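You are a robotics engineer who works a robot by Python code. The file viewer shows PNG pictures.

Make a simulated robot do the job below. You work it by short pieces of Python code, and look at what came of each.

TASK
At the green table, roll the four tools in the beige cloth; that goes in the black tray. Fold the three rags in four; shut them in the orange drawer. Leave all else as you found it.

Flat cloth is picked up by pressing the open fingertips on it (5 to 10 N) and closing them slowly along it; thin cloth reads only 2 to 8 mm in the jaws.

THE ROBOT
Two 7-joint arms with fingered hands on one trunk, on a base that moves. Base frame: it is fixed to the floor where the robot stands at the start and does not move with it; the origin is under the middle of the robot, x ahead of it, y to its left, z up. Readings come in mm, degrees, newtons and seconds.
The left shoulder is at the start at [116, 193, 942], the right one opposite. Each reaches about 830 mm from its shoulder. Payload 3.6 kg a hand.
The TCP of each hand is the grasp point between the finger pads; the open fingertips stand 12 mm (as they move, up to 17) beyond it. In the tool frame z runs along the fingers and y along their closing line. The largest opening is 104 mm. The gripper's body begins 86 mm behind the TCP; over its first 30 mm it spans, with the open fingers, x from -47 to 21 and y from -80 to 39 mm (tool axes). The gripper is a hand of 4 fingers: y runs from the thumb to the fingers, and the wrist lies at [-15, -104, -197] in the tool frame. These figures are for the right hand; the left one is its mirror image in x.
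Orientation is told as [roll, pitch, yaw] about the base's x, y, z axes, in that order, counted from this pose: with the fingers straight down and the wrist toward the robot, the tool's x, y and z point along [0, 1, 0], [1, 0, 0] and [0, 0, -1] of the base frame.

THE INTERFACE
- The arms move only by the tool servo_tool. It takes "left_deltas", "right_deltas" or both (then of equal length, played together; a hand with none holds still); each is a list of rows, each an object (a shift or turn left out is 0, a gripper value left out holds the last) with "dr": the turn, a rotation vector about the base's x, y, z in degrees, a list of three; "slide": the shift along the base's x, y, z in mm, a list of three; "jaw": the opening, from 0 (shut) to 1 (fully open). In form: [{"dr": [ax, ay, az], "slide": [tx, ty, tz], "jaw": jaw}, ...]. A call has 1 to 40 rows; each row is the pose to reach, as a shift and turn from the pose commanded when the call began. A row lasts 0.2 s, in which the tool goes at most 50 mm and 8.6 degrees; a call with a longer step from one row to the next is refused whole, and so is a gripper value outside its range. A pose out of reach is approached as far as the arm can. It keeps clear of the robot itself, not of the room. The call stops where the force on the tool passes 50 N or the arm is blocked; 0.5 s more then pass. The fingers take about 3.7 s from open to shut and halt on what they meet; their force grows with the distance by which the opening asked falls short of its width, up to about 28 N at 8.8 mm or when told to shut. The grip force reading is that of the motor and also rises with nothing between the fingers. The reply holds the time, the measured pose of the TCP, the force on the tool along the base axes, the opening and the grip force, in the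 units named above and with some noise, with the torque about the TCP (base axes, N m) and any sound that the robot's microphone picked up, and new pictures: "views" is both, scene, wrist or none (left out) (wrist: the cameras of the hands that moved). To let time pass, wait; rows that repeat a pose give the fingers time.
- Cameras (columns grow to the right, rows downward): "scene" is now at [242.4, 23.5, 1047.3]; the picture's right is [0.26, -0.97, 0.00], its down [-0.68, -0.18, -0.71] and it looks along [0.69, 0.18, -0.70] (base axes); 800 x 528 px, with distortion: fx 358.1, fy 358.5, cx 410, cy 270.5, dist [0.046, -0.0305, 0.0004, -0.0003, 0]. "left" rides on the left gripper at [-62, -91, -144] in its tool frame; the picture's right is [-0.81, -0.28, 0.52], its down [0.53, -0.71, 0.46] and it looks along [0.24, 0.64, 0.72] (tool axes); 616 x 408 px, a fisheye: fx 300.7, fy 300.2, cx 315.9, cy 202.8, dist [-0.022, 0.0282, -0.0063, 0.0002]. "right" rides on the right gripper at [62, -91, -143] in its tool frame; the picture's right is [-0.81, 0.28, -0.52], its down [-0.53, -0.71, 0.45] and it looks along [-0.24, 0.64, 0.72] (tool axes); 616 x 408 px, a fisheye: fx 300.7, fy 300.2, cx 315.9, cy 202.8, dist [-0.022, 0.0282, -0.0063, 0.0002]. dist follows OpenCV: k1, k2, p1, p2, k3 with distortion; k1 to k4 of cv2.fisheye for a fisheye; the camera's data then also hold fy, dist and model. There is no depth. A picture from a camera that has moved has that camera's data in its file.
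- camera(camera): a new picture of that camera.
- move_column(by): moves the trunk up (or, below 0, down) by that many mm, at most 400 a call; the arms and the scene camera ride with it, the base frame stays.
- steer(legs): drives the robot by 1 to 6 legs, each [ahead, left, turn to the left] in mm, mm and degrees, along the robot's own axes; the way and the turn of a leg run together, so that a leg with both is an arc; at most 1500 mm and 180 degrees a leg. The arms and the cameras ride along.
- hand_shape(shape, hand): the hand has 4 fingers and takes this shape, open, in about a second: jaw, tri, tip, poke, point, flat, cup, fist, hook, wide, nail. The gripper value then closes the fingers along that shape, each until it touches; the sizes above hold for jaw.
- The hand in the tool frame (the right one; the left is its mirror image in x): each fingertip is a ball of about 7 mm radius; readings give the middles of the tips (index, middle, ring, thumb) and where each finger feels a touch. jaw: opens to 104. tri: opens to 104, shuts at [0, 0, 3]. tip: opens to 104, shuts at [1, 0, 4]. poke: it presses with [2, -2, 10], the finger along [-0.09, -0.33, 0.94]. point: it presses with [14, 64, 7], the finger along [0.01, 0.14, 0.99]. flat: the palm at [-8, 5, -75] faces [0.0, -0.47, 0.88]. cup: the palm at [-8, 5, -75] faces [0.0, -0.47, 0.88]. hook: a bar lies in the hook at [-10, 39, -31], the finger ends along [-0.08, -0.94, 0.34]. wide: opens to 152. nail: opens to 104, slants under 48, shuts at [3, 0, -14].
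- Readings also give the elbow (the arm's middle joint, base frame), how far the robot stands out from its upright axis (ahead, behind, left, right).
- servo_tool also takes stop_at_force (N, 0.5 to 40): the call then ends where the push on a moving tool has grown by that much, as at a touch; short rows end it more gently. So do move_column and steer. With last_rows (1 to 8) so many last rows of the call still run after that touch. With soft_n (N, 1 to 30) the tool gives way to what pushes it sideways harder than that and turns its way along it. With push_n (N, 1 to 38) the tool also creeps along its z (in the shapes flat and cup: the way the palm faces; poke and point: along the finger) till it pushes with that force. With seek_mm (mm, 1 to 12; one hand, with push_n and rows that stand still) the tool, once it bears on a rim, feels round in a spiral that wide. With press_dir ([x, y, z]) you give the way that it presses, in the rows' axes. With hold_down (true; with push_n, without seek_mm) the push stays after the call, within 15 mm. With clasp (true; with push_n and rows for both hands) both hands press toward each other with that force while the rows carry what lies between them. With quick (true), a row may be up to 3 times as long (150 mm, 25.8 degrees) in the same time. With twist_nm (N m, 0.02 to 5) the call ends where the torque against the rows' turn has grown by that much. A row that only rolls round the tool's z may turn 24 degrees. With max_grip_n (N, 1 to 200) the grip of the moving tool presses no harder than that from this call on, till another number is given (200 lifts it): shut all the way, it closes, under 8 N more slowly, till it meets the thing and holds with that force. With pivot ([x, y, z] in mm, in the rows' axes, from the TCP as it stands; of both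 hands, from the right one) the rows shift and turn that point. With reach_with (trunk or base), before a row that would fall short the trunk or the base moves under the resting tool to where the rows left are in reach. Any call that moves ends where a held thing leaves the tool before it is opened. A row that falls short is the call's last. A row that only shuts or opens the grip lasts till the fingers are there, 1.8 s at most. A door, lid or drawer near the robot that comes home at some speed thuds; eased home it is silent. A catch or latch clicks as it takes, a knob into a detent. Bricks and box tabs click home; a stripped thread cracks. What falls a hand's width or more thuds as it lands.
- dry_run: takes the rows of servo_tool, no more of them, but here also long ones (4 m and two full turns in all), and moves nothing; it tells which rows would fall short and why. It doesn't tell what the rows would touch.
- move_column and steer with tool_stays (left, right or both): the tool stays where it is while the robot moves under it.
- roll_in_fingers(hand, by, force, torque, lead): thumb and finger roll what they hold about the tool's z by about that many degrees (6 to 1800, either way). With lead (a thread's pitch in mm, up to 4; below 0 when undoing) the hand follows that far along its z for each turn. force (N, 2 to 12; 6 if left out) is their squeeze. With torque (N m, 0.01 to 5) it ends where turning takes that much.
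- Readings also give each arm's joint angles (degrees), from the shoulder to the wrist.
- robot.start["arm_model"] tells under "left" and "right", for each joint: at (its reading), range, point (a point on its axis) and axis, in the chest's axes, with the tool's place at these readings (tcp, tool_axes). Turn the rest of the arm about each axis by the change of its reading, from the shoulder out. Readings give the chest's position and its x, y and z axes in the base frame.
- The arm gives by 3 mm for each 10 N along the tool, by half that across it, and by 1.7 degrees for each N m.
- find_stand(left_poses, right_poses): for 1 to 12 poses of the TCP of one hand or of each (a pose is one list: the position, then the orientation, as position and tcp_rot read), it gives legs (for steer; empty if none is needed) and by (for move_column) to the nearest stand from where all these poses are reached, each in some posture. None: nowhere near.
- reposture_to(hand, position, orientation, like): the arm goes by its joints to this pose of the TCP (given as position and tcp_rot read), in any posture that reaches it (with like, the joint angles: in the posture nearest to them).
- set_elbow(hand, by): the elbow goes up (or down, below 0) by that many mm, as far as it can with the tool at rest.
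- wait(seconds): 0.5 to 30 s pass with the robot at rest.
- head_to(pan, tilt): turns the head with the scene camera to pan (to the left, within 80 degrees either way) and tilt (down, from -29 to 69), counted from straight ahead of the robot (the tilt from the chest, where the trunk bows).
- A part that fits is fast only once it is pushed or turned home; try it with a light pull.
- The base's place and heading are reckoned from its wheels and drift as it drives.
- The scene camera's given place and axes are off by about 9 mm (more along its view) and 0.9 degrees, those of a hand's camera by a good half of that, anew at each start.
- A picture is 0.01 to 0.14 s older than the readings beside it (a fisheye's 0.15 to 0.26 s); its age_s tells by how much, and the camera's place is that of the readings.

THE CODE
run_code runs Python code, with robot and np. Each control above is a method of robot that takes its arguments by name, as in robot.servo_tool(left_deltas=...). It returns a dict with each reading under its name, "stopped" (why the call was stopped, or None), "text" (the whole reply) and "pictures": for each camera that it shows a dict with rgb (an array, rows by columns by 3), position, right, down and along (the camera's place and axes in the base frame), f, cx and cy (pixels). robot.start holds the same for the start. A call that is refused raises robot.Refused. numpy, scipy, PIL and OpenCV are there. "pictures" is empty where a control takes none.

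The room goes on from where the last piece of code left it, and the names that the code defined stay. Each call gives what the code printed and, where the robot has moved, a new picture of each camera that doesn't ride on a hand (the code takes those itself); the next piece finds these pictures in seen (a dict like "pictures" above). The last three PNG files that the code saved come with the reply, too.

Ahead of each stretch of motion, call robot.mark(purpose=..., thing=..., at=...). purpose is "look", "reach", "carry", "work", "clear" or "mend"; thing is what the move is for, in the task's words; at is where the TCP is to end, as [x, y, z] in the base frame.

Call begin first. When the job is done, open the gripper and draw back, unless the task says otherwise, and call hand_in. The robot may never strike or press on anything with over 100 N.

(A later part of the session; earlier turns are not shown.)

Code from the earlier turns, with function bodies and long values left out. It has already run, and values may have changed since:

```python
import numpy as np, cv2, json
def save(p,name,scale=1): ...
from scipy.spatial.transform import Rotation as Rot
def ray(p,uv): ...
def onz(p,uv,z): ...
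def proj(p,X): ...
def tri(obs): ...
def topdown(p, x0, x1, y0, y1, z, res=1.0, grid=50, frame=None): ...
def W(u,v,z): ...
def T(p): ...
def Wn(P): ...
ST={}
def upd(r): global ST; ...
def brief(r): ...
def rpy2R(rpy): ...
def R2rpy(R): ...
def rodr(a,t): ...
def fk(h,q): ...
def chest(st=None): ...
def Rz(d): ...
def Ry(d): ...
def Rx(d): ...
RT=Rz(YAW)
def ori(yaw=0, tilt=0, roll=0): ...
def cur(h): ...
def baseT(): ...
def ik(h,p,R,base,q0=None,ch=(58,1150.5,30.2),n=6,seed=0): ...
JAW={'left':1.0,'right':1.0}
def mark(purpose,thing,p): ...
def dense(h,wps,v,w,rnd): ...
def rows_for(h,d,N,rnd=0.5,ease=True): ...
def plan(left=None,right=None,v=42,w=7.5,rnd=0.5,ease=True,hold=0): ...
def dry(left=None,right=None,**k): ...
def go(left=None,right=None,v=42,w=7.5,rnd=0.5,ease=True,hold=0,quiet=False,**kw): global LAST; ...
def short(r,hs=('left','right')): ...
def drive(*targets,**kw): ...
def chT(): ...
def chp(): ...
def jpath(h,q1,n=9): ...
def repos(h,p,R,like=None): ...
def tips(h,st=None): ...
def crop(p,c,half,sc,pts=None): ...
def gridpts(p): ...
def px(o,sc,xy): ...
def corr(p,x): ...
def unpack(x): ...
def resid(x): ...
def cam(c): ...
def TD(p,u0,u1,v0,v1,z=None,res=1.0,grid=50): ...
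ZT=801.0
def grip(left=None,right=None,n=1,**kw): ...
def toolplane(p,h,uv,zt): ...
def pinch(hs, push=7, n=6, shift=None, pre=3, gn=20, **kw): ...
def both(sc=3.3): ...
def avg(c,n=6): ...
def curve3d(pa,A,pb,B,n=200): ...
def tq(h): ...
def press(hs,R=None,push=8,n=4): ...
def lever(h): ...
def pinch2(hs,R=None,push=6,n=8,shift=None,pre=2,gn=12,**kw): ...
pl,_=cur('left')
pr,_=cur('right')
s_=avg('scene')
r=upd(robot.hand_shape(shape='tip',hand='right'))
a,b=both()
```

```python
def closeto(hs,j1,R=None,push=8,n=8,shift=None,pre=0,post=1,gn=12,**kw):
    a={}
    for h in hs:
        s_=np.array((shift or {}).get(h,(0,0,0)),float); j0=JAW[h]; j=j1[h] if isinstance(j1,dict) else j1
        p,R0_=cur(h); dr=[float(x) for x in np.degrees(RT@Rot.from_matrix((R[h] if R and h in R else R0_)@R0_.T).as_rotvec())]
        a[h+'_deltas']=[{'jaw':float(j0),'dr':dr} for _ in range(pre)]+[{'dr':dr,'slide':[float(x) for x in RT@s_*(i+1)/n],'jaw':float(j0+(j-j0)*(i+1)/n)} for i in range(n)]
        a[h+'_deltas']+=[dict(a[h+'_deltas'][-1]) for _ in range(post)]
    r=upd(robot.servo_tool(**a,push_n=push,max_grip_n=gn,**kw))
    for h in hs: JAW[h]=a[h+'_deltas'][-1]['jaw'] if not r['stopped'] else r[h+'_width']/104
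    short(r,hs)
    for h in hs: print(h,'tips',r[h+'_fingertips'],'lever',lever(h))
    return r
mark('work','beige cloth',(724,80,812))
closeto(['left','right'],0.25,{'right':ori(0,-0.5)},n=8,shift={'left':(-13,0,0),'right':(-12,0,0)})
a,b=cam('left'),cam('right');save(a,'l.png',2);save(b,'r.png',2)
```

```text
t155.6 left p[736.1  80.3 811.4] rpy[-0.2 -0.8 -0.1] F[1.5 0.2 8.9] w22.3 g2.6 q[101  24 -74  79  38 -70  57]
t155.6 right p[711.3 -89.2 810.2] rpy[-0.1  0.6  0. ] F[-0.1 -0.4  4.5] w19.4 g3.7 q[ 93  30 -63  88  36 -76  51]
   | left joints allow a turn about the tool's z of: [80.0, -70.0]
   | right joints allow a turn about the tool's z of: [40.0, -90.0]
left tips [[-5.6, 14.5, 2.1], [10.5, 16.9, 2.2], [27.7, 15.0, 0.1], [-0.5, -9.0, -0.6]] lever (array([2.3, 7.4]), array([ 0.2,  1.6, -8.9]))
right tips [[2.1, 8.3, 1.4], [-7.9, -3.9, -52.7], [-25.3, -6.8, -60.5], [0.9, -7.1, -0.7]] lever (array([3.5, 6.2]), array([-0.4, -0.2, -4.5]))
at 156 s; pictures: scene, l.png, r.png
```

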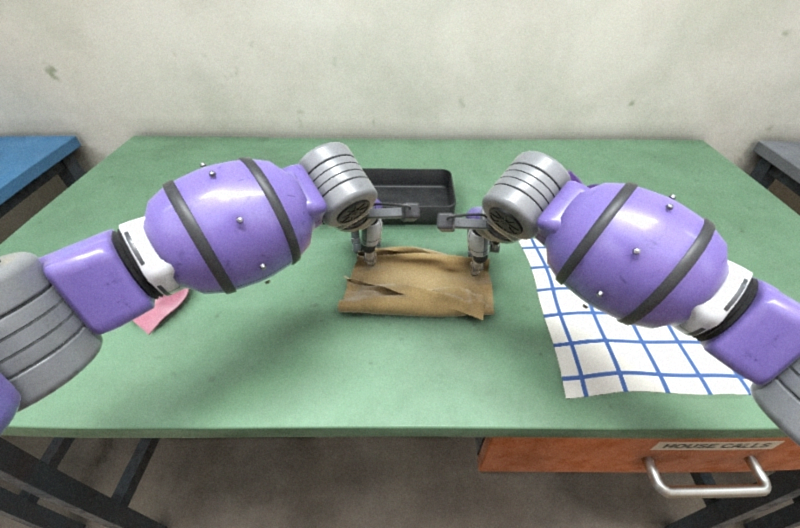

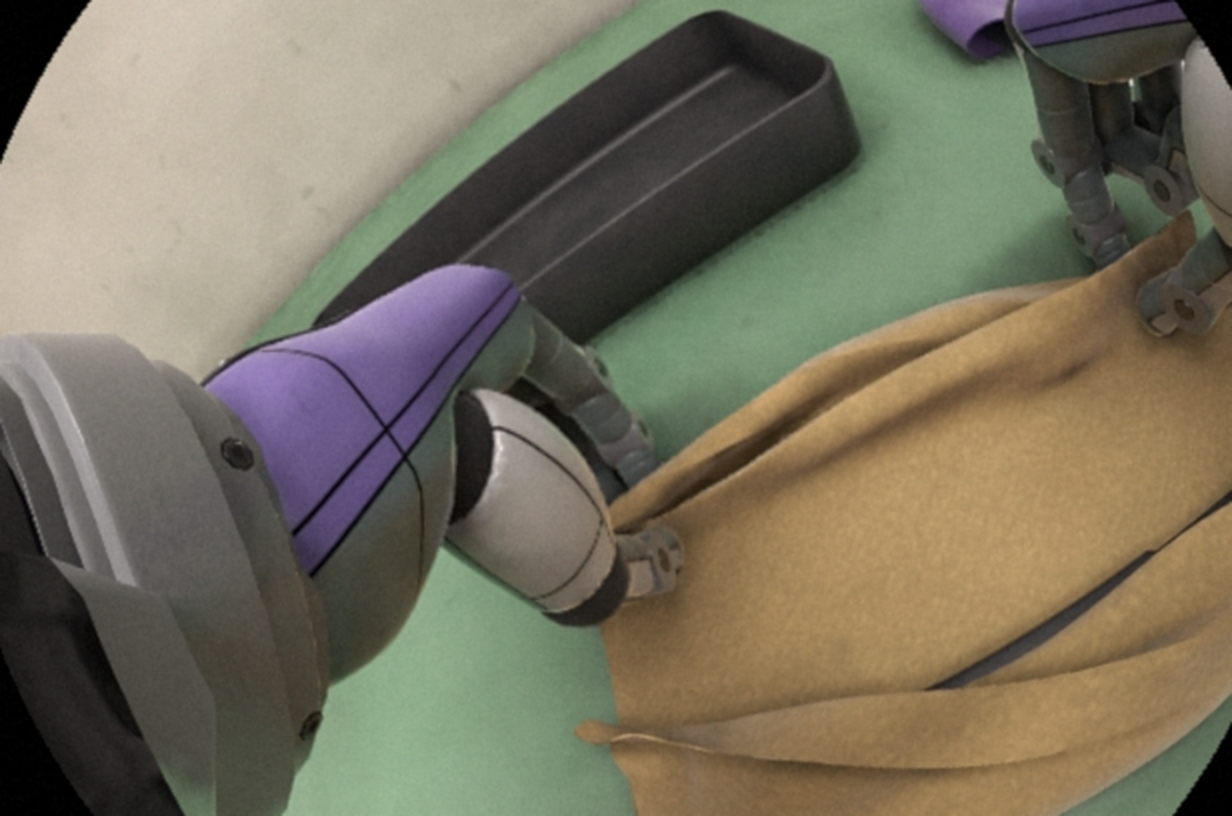

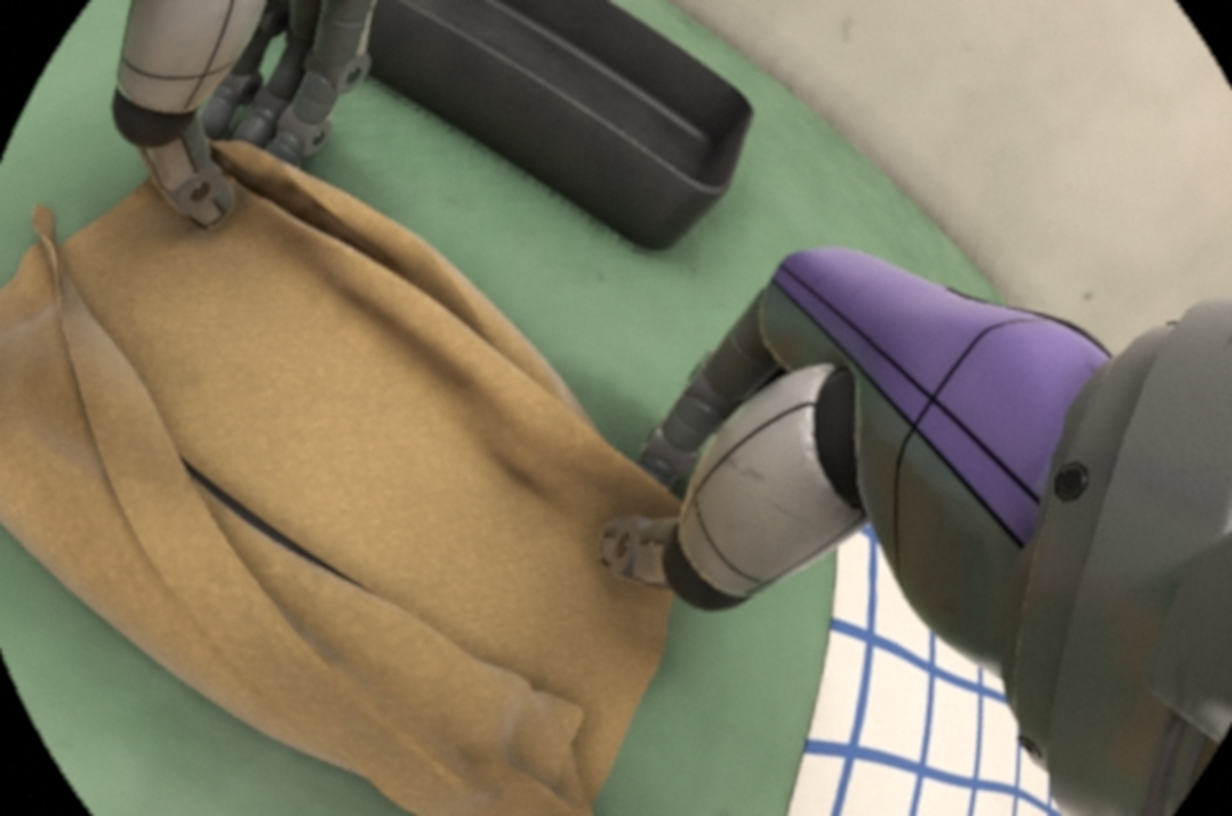

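```python
closeto(['left','right'],0.0,n=4,post=2,push=5,gn=12)
pl,_=cur('left');pr,_=cur('right')
go([(pl+[-3,0,34],None,None)],[(pr+[-3,0,34],None,None)],v=5,ease=False)
print(ST['left_fingertips'],ST['right_fingertips'])
a,b=cam('left'),cam('right');save(a,'l.png',2);save(b,'r.png',2)
```

```text
t158.8 left p[735.   80.4 812.6] rpy[-0.2 -0.5  0. ] F[-0.2  0.5  4.6] w7.9 g11.5 q[101  24 -74  80  39 -71  57]
t158.8 right p[711.8 -89.6 811.2] rpy[-0.1  0.5 -0.1] F[-0.3 -0.6  4.9] w11.9 g12.0 q[ 93  30 -63  88  36 -76  51]
   | left joints allow a turn about the tool's z of: [80.0, -70.0]
   | right joints allow a turn about the tool's z of: [40.0, -90.0]
left tips [[-5.9, 9.9, 3.5], [11.1, 9.3, 2.5], [27.6, 7.5, 0.0], [-0.7, -4.1, 0.9]] lever (array([-1.9,  2.5]), array([ 0.5, -0.2, -4.6]))
right tips [[2.6, 7.9, 2.0], [-8.2, -2.4, -58.2], [-25.9, -5.4, -65.2], [0.9, -6.8, 1.7]] lever (array([1.2, 7.3]), array([-0.6, -0.4, -4.9]))
t160.7 left p[731.9  79.8 843.6] rpy[-0.2 -0.3 -0.1] F[0.2 0.  0.1] w7.9 g12.0 q[103  24 -72  82  41 -75  56]
t160.7 right p[709.5 -90.2 842.2] rpy[-0.2  0.7  0. ] F[-0.1  0.1  0.1] w11.9 g12.1 q[ 95  30 -61  90  38 -80  51]
   | left joints allow a turn about the tool's z of: [90.0, -70.0]
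   | right joints allow a turn about the tool's z of: [40.0, -100.0]
[[-7.2, 9.7, 2.7], [11.1, 9.3, 2.5], [27.4, 5.8, 0.3], [-0.7, -4.1, 0.9]] [[2.6, 7.9, 2.0], [-8.2, -2.4, -58.2], [-25.9, -5.4, -65.2], [0.9, -6.8, 1.7]]
at 162 s; pictures: scene, l.png, r.png
```

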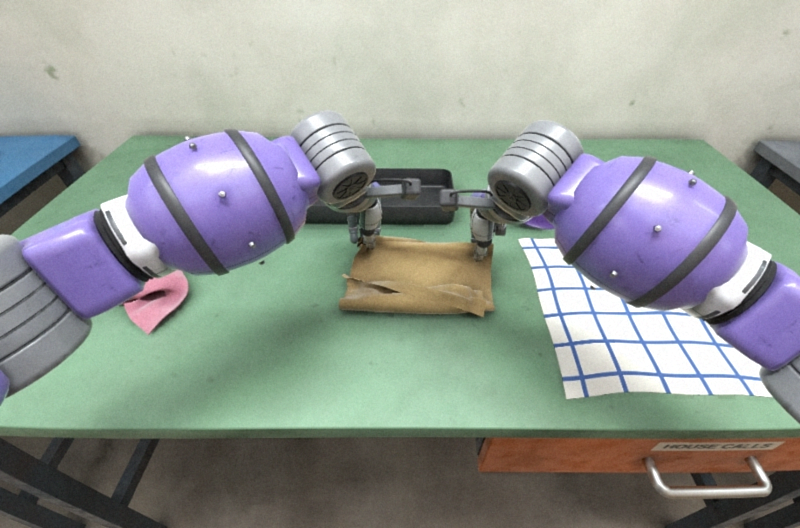

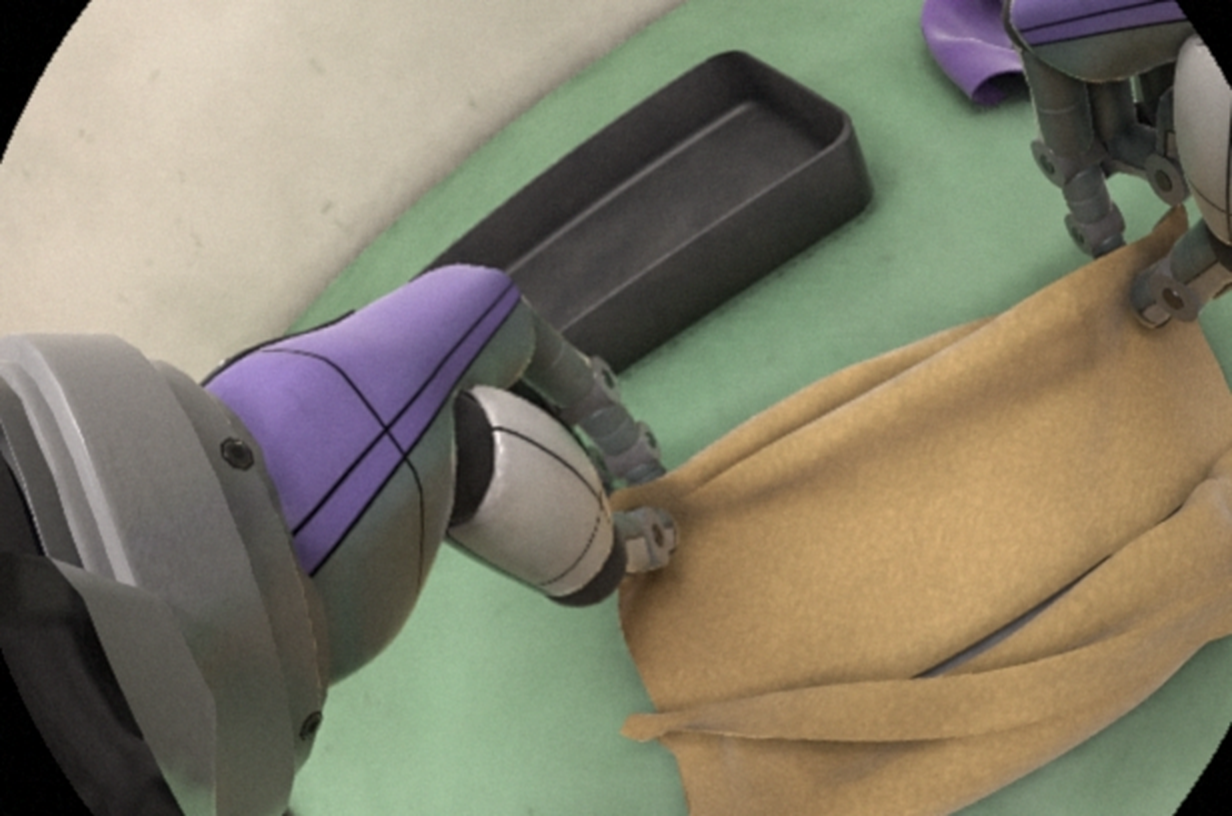

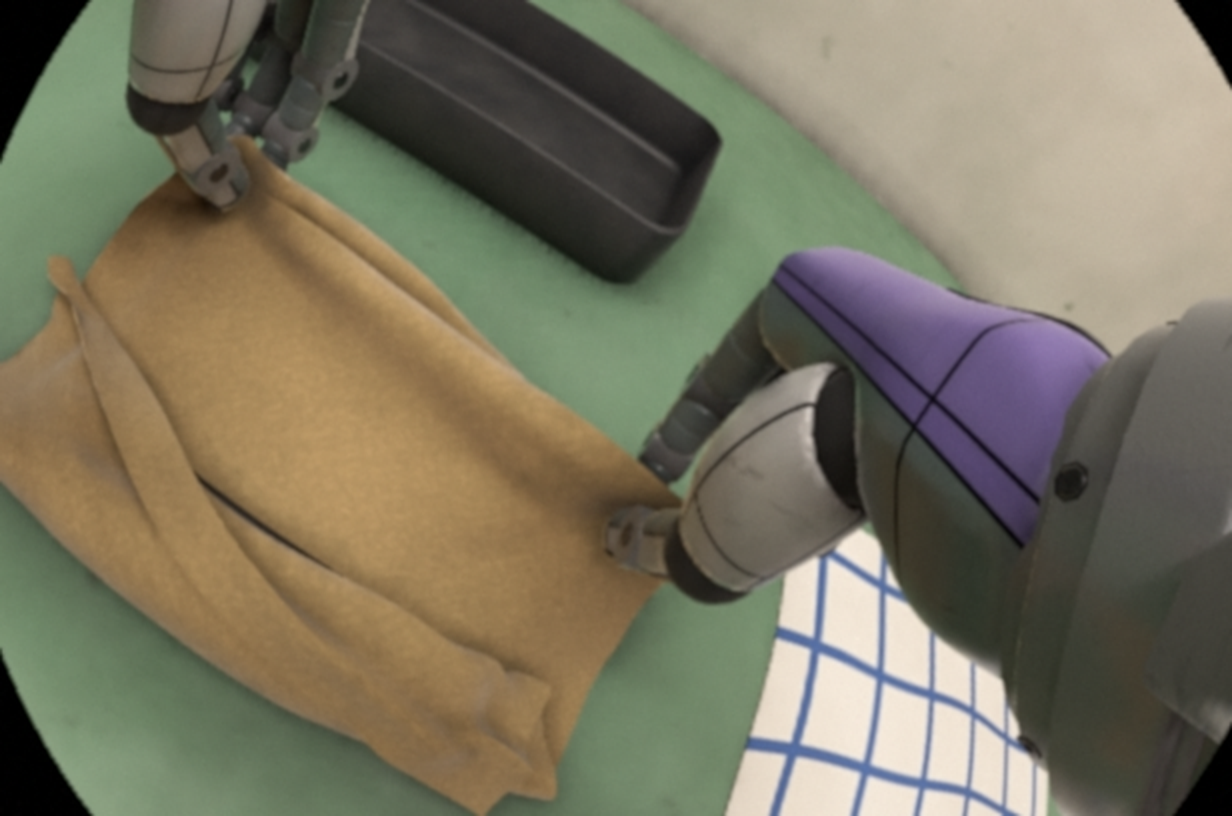

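```python
mark('mend','beige cloth',(765,80,813))
go([((729,80,817),None,None)],[((708,-90,817),None,None)],v=8)
closeto(['left','right'],{'left':0.6,'right':0.72},push=5,n=14,pre=2,shift={'left':(33,0,0),'right':(40,0,0)})
a,b=cam('left'),cam('right');save(a,'l.png',2);save(b,'r.png',2)
```

```text
t164.3 left p[728.7  80.  816.2] rpy[-0.1 -0.2 -0.1] F[0.2 0.  0.3] w7.9 g11.7 q[100  24 -73  82  38 -73  57]
t164.3 right p[707.6 -89.6 816.6] rpy[-0.1  0.7  0. ] F[ 0.2 -0.2  0.1] w11.9 g11.8 q[ 92  30 -62  90  36 -77  51]
   | left joints allow a turn about the tool's z of: [90.0, -70.0]
   | right joints allow a turn about the tool's z of: [40.0, -100.0]
t168.2 left p[761.8  79.9 813.1] rpy[-0.2 -0.6 -0.1] F[-1.   0.2  4.2] w64.4 g8.0 q[102  20 -72  70  39 -68  52]
t168.2 right p[747.9 -89.8 811.7] rpy[-0.1  0.5  0. ] F[0.1 0.2 2.1] w76.7 g8.1 q[ 95  25 -62  77  36 -72  46]
   | right_touch: [[3.9, 52.4, 11.1], -, -, -]
   | left joints allow a turn about the tool's z of: [70.0, -60.0]
   | right joints allow a turn about the tool's z of: [50.0, -80.0]
left tips [[-6.2, 39.3, 4.3], [11.8, 39.0, 4.5], [27.9, 37.8, 0.2], [-0.4, -42.6, 4.0]] lever (array([8. , 0.6]), array([ 0.1, -1. , -4.2]))
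right tips [[0.0, 47.8, 4.2], [-8.7, -2.7, -48.4], [-25.1, -7.1, -56.5], [-0.2, -45.4, 2.8]] lever (array([14.6, 66.6]), array([ 0.2,  0.1, -2.1]))
at 169 s; pictures: scene, l.png, r.png
```

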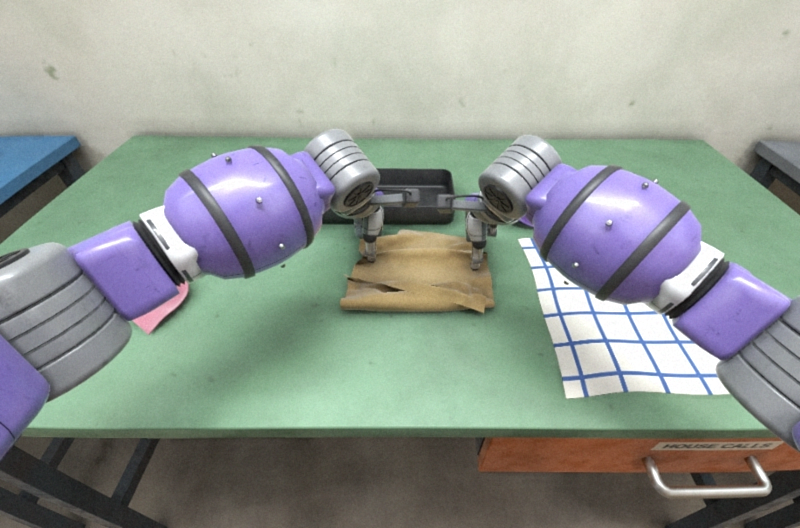

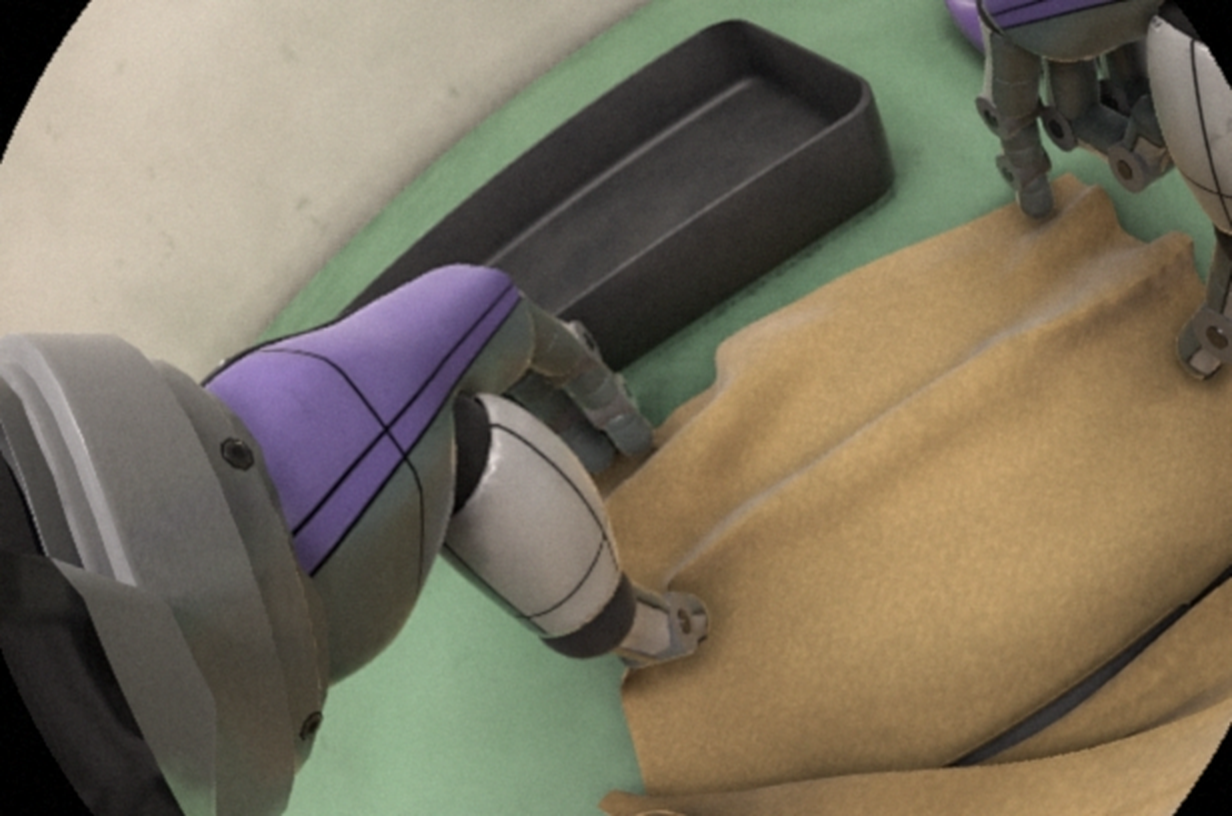

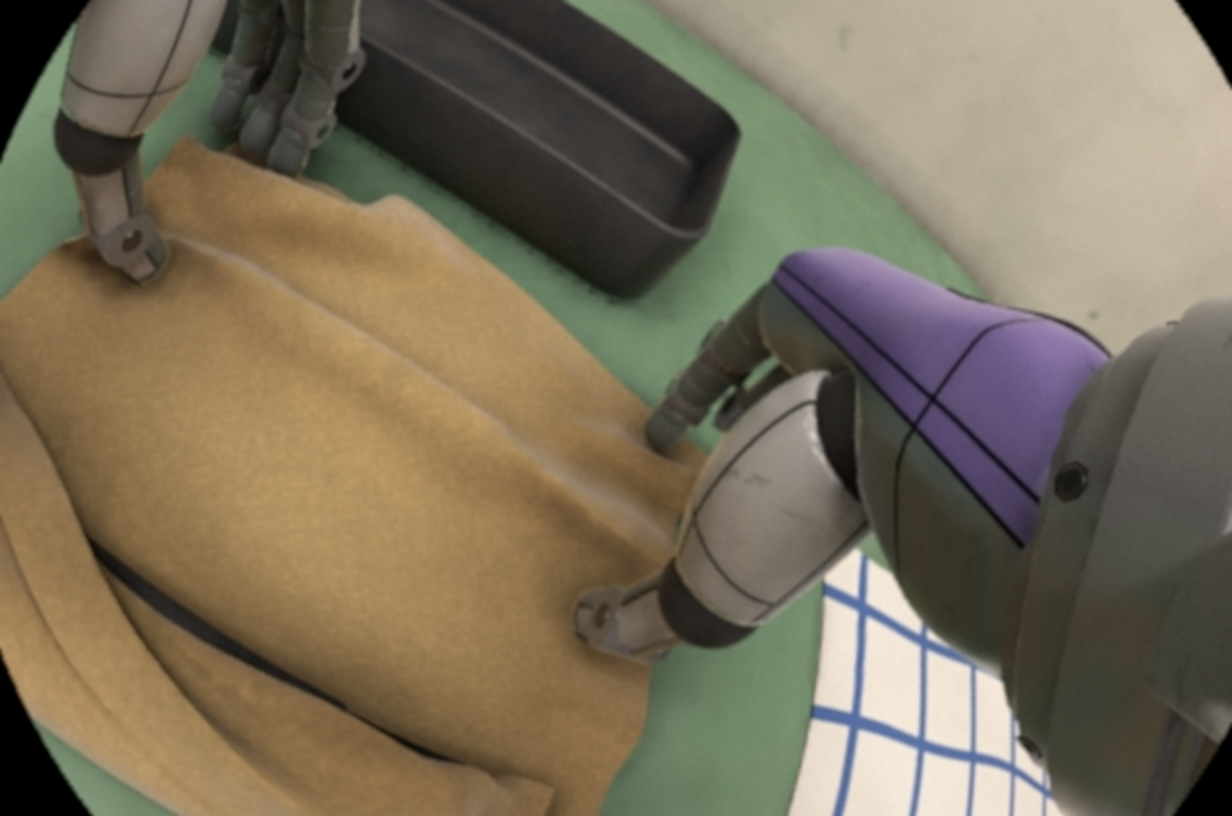

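```python
mark('reach','tools in the beige cloth',(625,0,880))
Lw=[((760,80,850),None,0.65,25),((640,20,895),ori(0,15),0.75)]
Rw=[((748,-90,850),None,0.72,25),((660,-230,900),ori(20,0),0.72)]
r=dry(Lw,Rw,v=35)
if 'short' not in r['text']:
    go(Lw,Rw,v=35)
a,b,s_=cam('left'),cam('right'),cam('scene');save(a,'l.png',2);save(b,'r.png',2);save(TD(a,560,840,-140,140,ZT+14,0.33,25),'t0.png')
```

```text
rows 8 every row is in reach
left fingertips at the last pose, as now bent (base frame): [[623.0, 249.0, 895.0], [619.0, 265.0, 896.0], [609.0, 279.0, 899.0], [565.0, 233.0, 881.0]]
right fingertips at the last pose, as now bent (base frame): [[727.0, 40.0, 893.0], [702.0, 7.0, 951.0], [710.0, -8.0, 959.0], [673.0, -7.0, 896.0]]
t170.9 left p[640.   20.7 891.7] rpy[  0.  -14.3   0.1] F[0.4 0.  0.2] w78.1 g0.1 q[101  25 -75 112  23 -93  76]
t170.9 right p[ 659.6 -230.4  898.8] rpy[-0.3 -0.1 19.9] F[-0.1 -0.1 -0.2] w73.8 g0.0 q[ 92  56 -50 101  65 -70  17]
   | left joints allow a turn about the tool's z of: [230.0, -100.0]
   | right joints allow a turn about the tool's z of: [180.0, -110.0]
at 171 s; pictures: scene, l.png, r.png, t0.png
```

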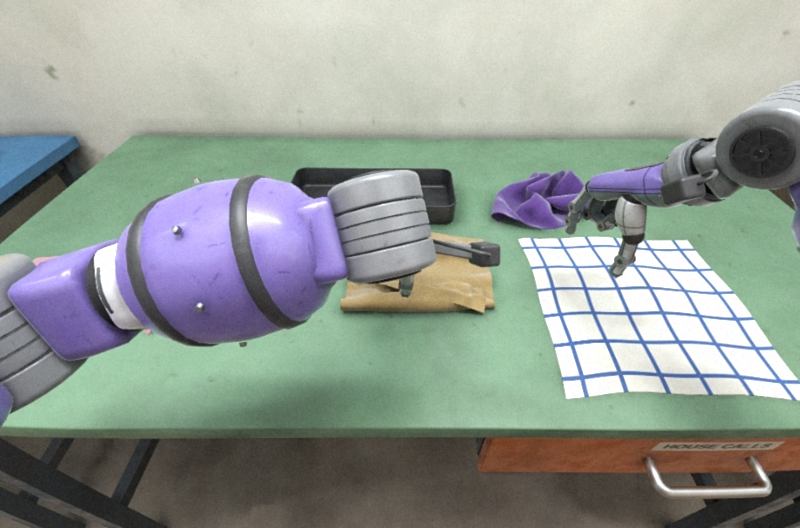

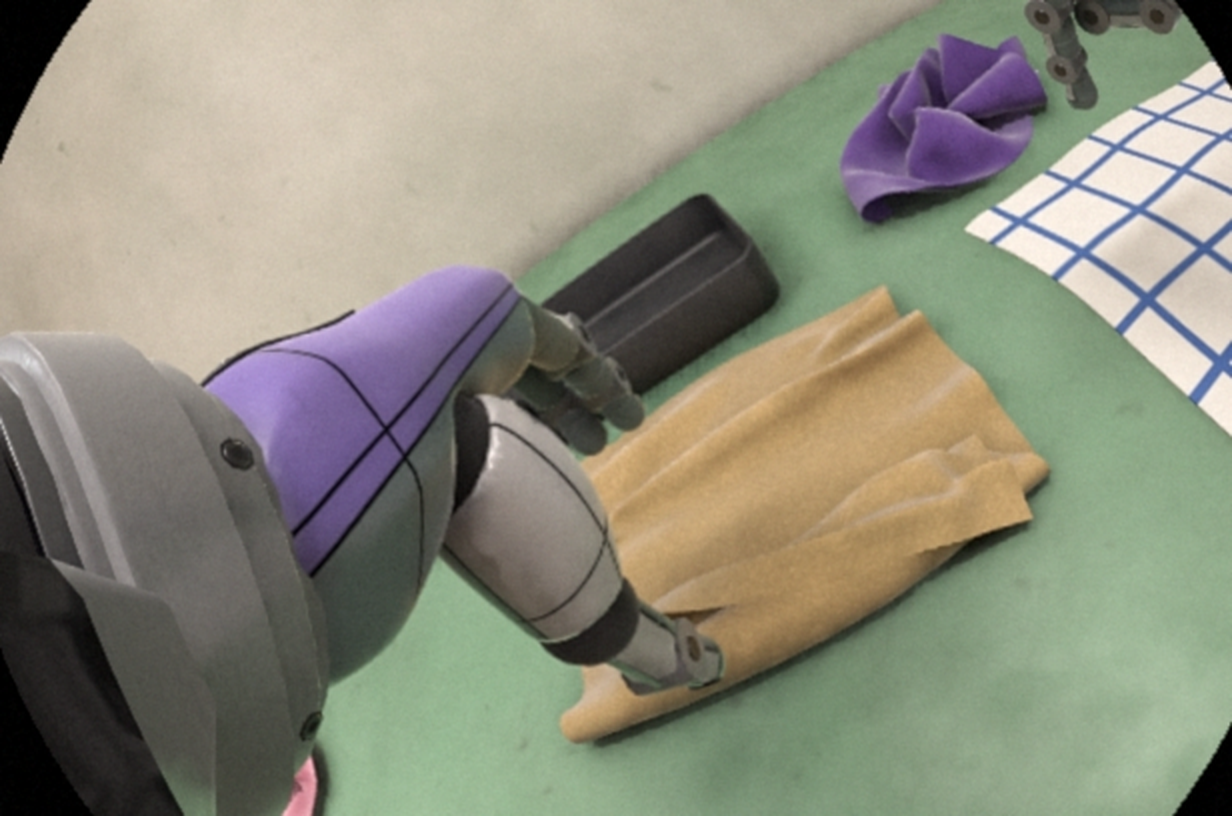

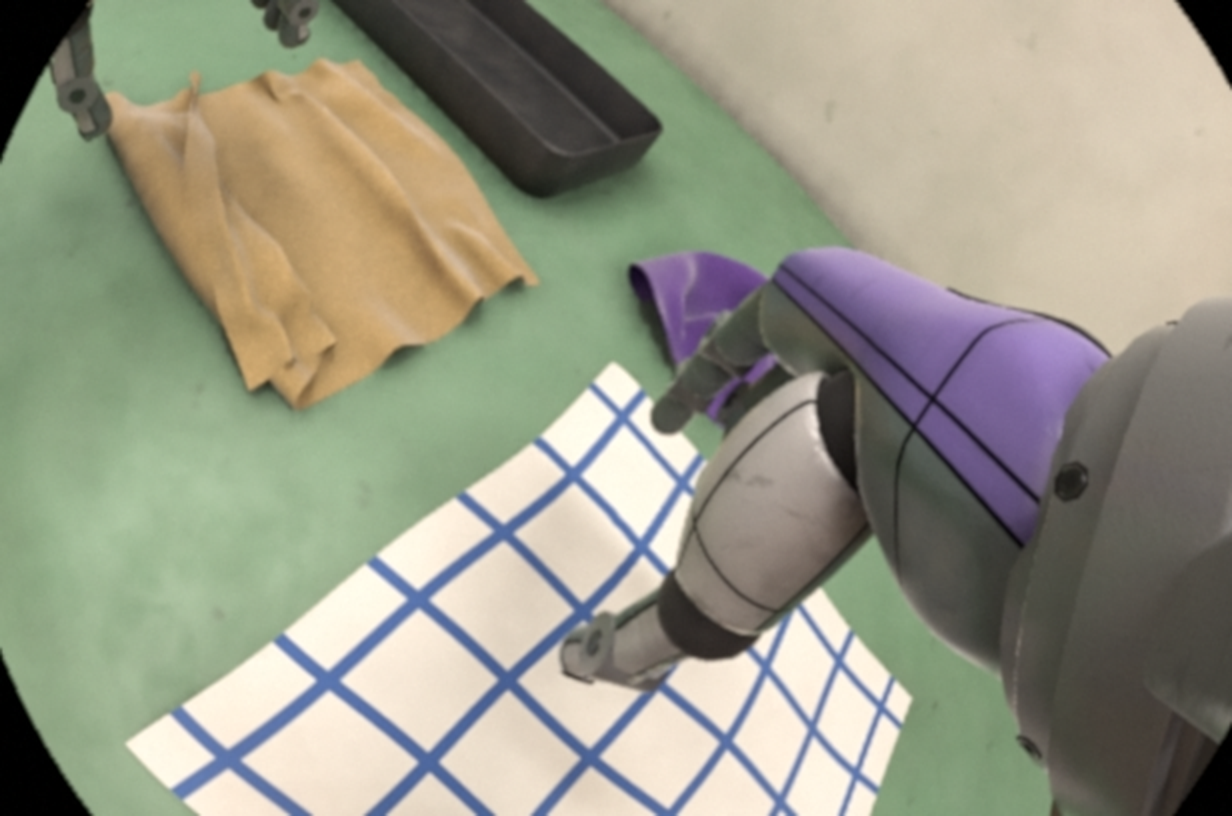

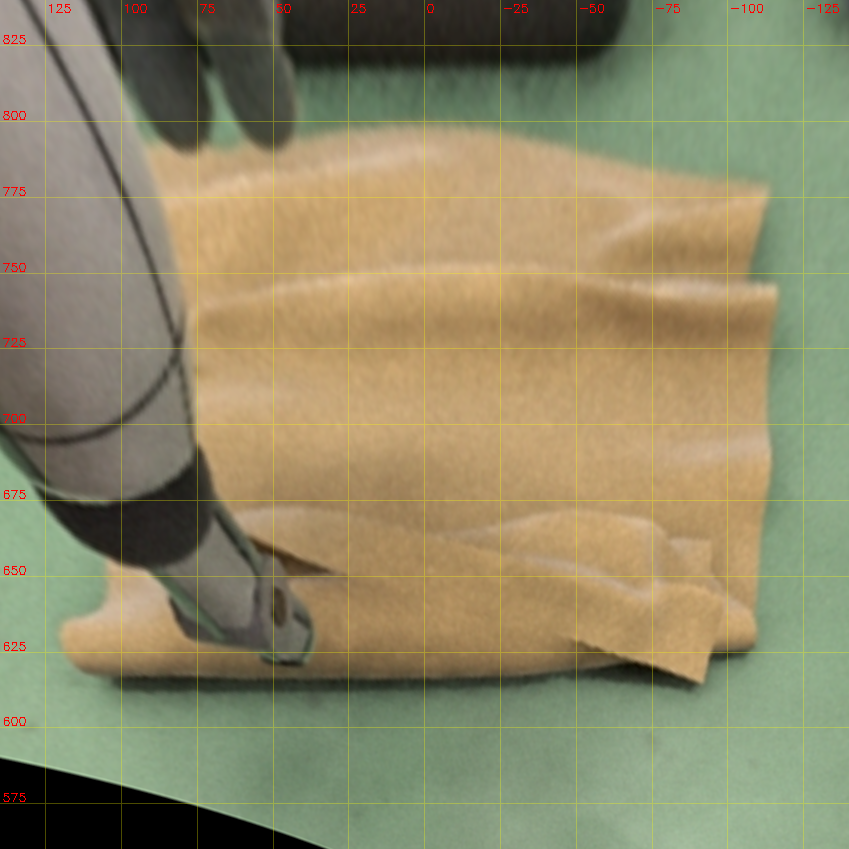

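```python
for base in [(170,15,0),(220,15,0),(220,-80,0),(270,-60,0)]:
    print(base)
    for p,t in [((641,0,818),5),((660,0,835),-75),((700,0,822),25),((730,0,835),-75),((890,90,825),-20)]:
        q,e,mg,el=ik('left',p,ori(0,t),base,ch=chp(),n=1); print('  ',p,t,q.round(),round(e,1),round(mg),el.round())
```

```text
(170, 15, 0)
   (641, 0, 818) 5 [ 119.   21. -106.  121.   37.  -88.  108.] 0.0 23 [ 551.  294. 1078.]
   (660, 0, 835) -75 [ 112.  -13.  -98.   12.  110. -112.   27.] 8.8 3 [ 544.  111. 1046.]
   (700, 0, 822) 25 [ 86.  23. -82. 117.  -5. -93.  82.] 0.0 22 [494. 302. 930.]
   (730, 0, 835) -75 [ 113.  -11.  -81.   11.   92. -107.   26.] 55.6 8 [ 549.  122. 1060.]
   (890, 90, 825) -20 [113.  -6. -43.  11.  37. -70.  15.] 11.2 9 [ 559.  156. 1073.]
(220, 15, 0)
   (641, 0, 818) 5 [ 123.   17. -112.  130.   39.  -92.  120.] 0.0 14 [ 607.  275. 1099.]
   (660, 0, 835) -75 [ 117.    3. -108.   50.  125. -100.   45.] 0.0 15 [ 612.  196. 1067.]
   (700, 0, 822) 25 [  86.   23.  -88.  125.   -7. -102.   86.] 0.0 13 [543. 302. 929.]
   (730, 0, 835) -75 [ 112.  -12.  -93.   11.  104. -110.   26.] 22.2 5 [ 595.  114. 1050.]
   (890, 90, 825) -20 [114.  13. -84.  49.  71. -74.  37.] 0.0 36 [ 609.  249. 1062.]
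(220, -80, 0)
   (641, 0, 818) 5 [ 113.   41. -106.  140.   28.  -91.  104.] 0.0 4 [ 549.  298. 1057.]
   (660, 0, 835) -75 [ 120.   18. -111.   62.  124.  -99.   41.] 0.0 16 [ 606.  181. 1082.]
   (700, 0, 822) 25 [ 77.  42. -78. 135.  -9. -91.  81.] 0.0 9 [481. 300. 930.]
   (730, 0, 835) -75 [ 113.   -4. -105.   12.  113. -113.   17.] 6.4 2 [ 605.   64. 1046.]
   (890, 90, 825) -20 [114.  25. -84.  54.  74. -73.  30.] 0.0 42 [ 593.  218. 1063.]
(270, -60, 0)
   (641, 0, 818) 5 [ 122.   29. -116.  144.   33.  -97.  121.] 11.3 0 [ 637.  260. 1088.]
   (660, 0, 835) -75 [ 119.   23. -108.   79.  122.  -94.   52.] 0.0 21 [ 649.  227. 1080.]
   (700, 0, 822) 25 [  80.   38.  -89.  141.  -14. -103.   86.] 0.1 3 [547. 302. 928.]
   (730, 0, 835) -75 [ 119.   11. -111.   51.  125. -101.   37.] 0.0 14 [ 662.  164. 1075.]
   (890, 90, 825) -20 [114.  33. -87.  75.  72. -74.  44.] 0.0 41 [ 627.  277. 1067.]
at 171 s; pictures: none, as the robot has not moved
```

```python
r=drive((215,5,0),tool_stays='both')
a=cam('left');save(TD(a,560,840,-140,140,ZT+14,0.33,25),'t0.png')
dry([((641,-4,850),ori(0,3),0.62),((641,-4,818),None,None),((660,-4,835),ori(0,-72),None)])
```

```text
base [216.31   6.03   0.  ]
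t174.6 left p[639.9  18.7 891.9] rpy[ -0.  -14.3   0.3] F[0.4 0.  0.6] w78.1 g0.0 q[ 102   25  -84  140   23 -115   95]
t174.6 right p[ 659.2 -231.6  898.5] rpy[-0.3  0.  20. ] F[ 0.2 -0.1 -0.1] w73.8 g0.1 q[ 80  79 -46 135  65 -66  36]
rows 14 every row is in reach
left fingertips at the last pose, as now bent (base frame): [[632.0, 225.0, 790.0], [626.0, 241.0, 790.0], [622.0, 258.0, 791.0], [604.0, 221.0, 879.0]]
at 175 s; pictures: scene, t0.png
```

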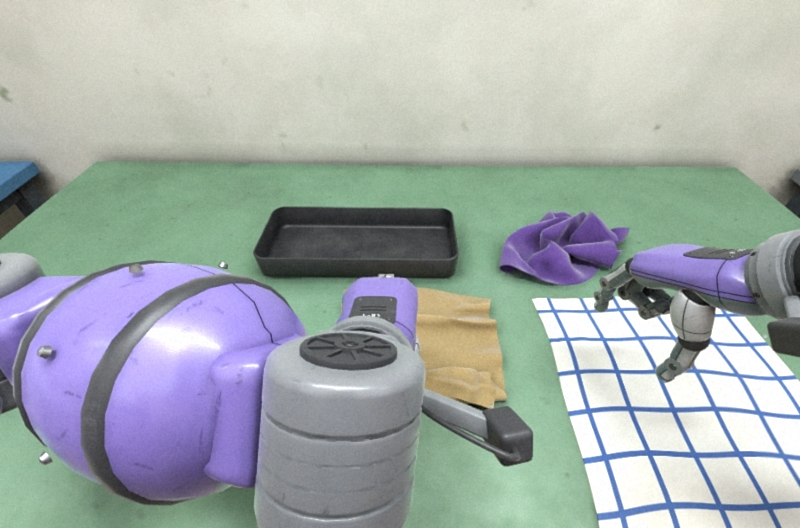

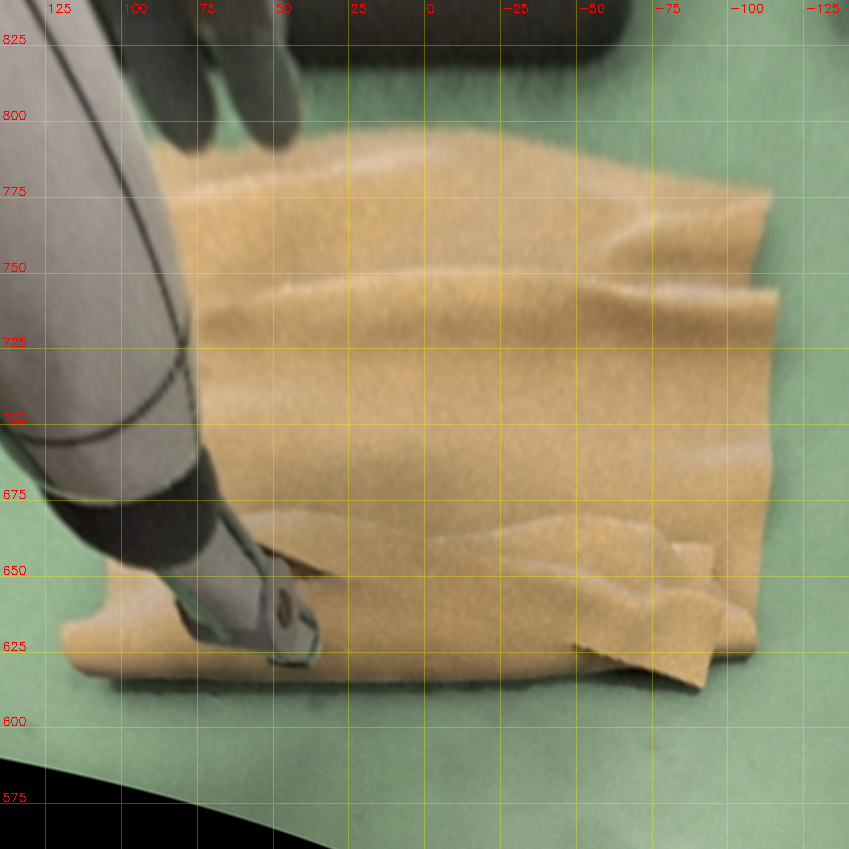

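```python
mark('reach','tools in the beige cloth',(640,-4,818))
go([((640,-4,850),ori(0,3),0.62),((640,-4,818.5),None,None,12)],v=25,hold=1)
r=grip(left=0,n=3,max_grip_n=4);print(r['left_fingertips'])
a,b=cam('left'),cam('right');save(a,'l.png',2);save(b,'r.png',2)
```

```text
t176.3 left p[640.4  -4.2 818.7] rpy[ 0.  -3.2 -0.1] F[0.1 0.1 0.6] w64.1 g0.0 q[  96   23  -86  129   26 -106   94]
   | left joints allow a turn about the tool's z of: [260.0, -70.0]
t178.5 left p[640.4  -4.2 819.3] rpy[ 0.  -3.2 -0.1] F[0.8 0.1 2.5] w28.4 g3.7 q[  96   23  -86  129   26 -106   94]
   | left_touch: [[-5.9, 15.7, 6.5], [10.8, 14.7, 6.7], [28.0, 13.7, 7.0], [0.1, -20.2, 5.7]]
   | left joints allow a turn about the tool's z of: [260.0, -70.0]
[[-5.9, 20.6, 3.7], [11.8, 20.8, 4.7], [28.3, 16.1, -0.7], [-1.2, -25.8, 2.8]]
at 180 s; pictures: scene, l.png, r.png
```

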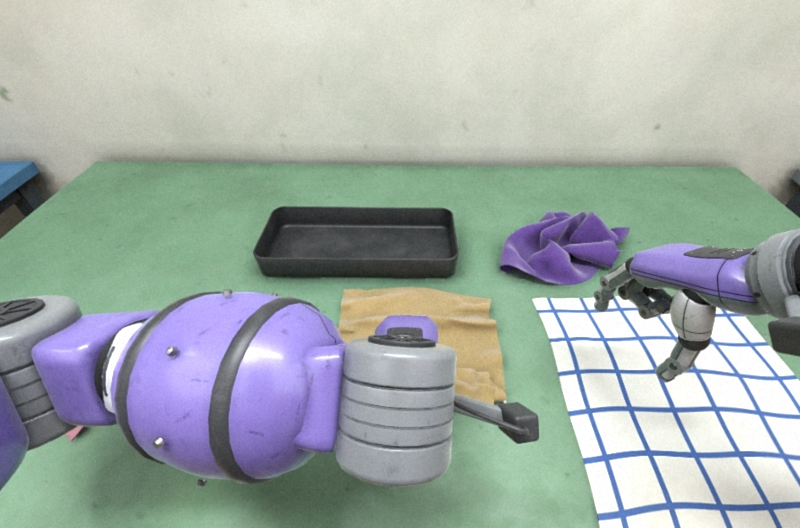

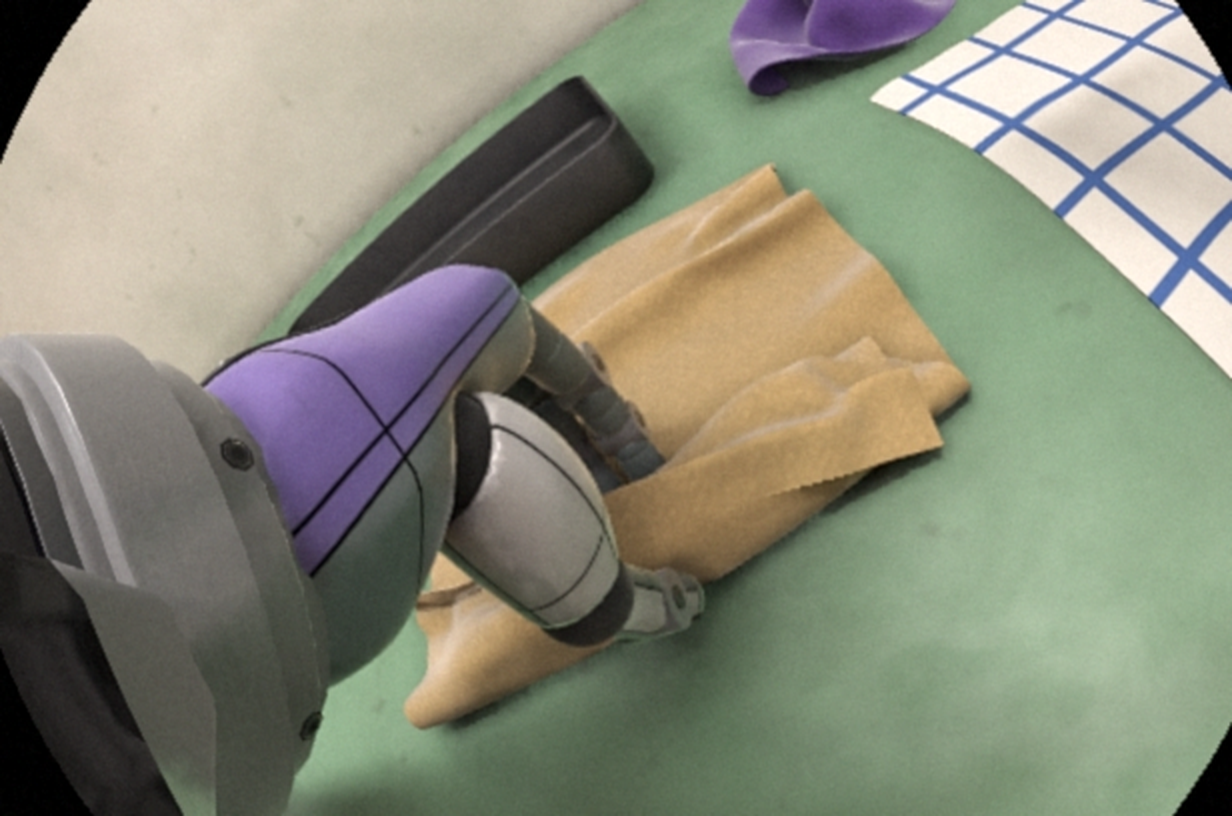

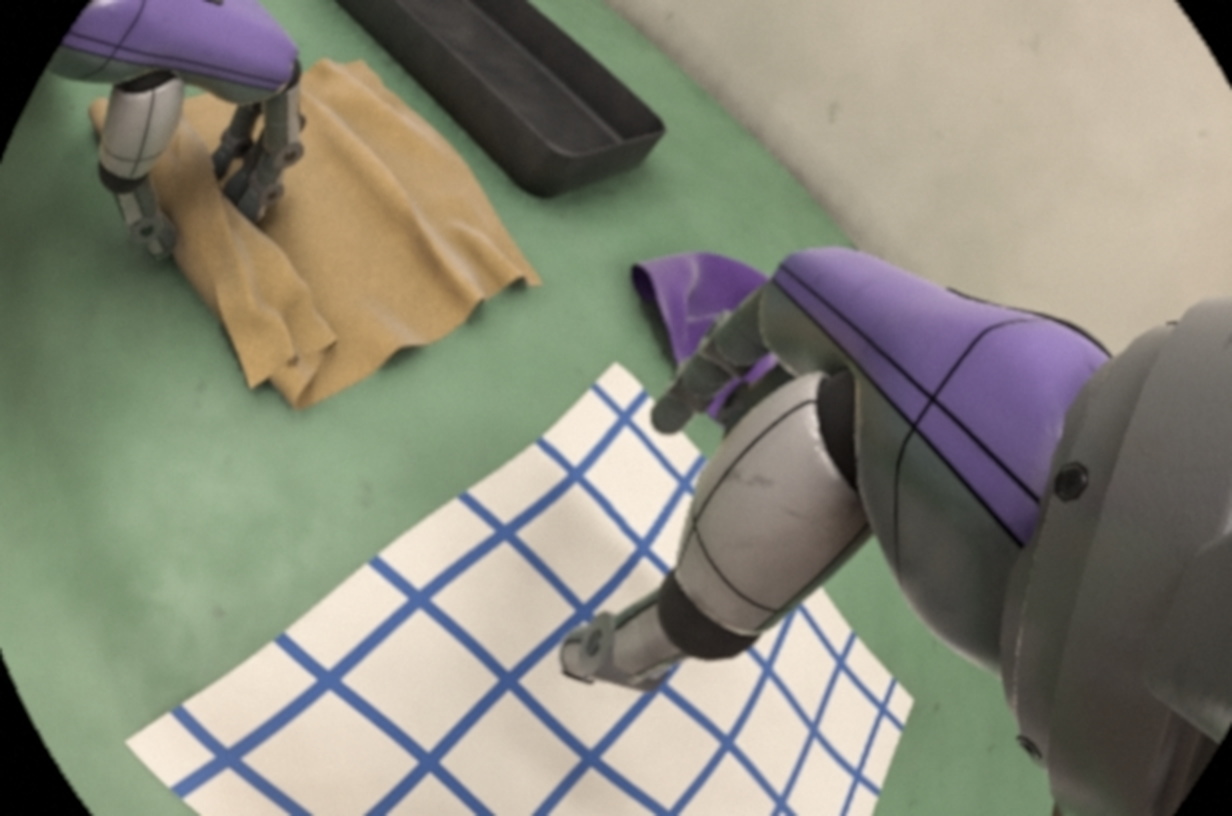

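```python
def at_tip(tipT,R,off): return np.array(tipT,float)-R@np.array(off,float)
off=(0,20.6,4.2)
wp=[((640.4,-4,816.7),ori(0,3),None,3)]
for t,u in [(-12,662),(-28,663),(-44,665),(-60,667),(-76,669)]:
    wp.append((at_tip((u,-4,813.2),ori(0,t),off),ori(0,t),None))
print([w_[0].round(1) if hasattr(w_[0],'round') else w_[0] for w_ in wp])
r=dry(wp,v=10,w=6,rnd=0.2)
if 'short' not in r['text']:
    mark('work','tools in the beige cloth',wp[-1][0])
    r=go(wp,v=10,w=6,rnd=0.2);print(r['left_fingertips'])
a,b=cam('left'),cam('right');save(a,'l.png',2);save(crop(b,(150,130),(150,130),3.5)[0],'c.png')
```

```text
[(640.4, -4, 816.7), array([642.7,  -4. , 821.6]), array([646.8,  -4. , 826.6]), array([653.1,  -4. , 830.5]), array([660.3,  -4. , 833.1]), array([668.1,  -4. , 834.2])]
rows 16 every row is in reach
left fingertips at the last pose, as now bent (base frame): [[630.0, 225.0, 813.0], [624.0, 241.0, 812.0], [621.0, 258.0, 818.0], [619.0, 226.0, 858.0]]
t182.3 left p[643.3  -4.3 822.8] rpy[ 0.2 13.1  0.3] F[1.1 0.  3.7] w28.1 g4.5 q[  97   23  -77  120   46 -103   86]
   | left_touch: [[-6.4, 13.4, 6.5], [11.0, 14.1, 5.5], [27.9, 12.5, 6.4], [0.2, -18.9, 6.1]]
   | left joints allow a turn about the tool's z of: [240.0, -120.0]
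   | stopped in row 5 (left hand): the held thing left the tool; the commanded pose is now the measured one
   stopped: stopped in row 5 (left hand): the held thing left the tool; the commanded pose is now the measured one
[[-6.0, 18.4, 4.3], [10.8, 19.6, 4.0], [27.9, 14.8, 0.0], [-1.0, -25.1, 2.5]]
at 182 s; pictures: scene, l.png, c.png
```

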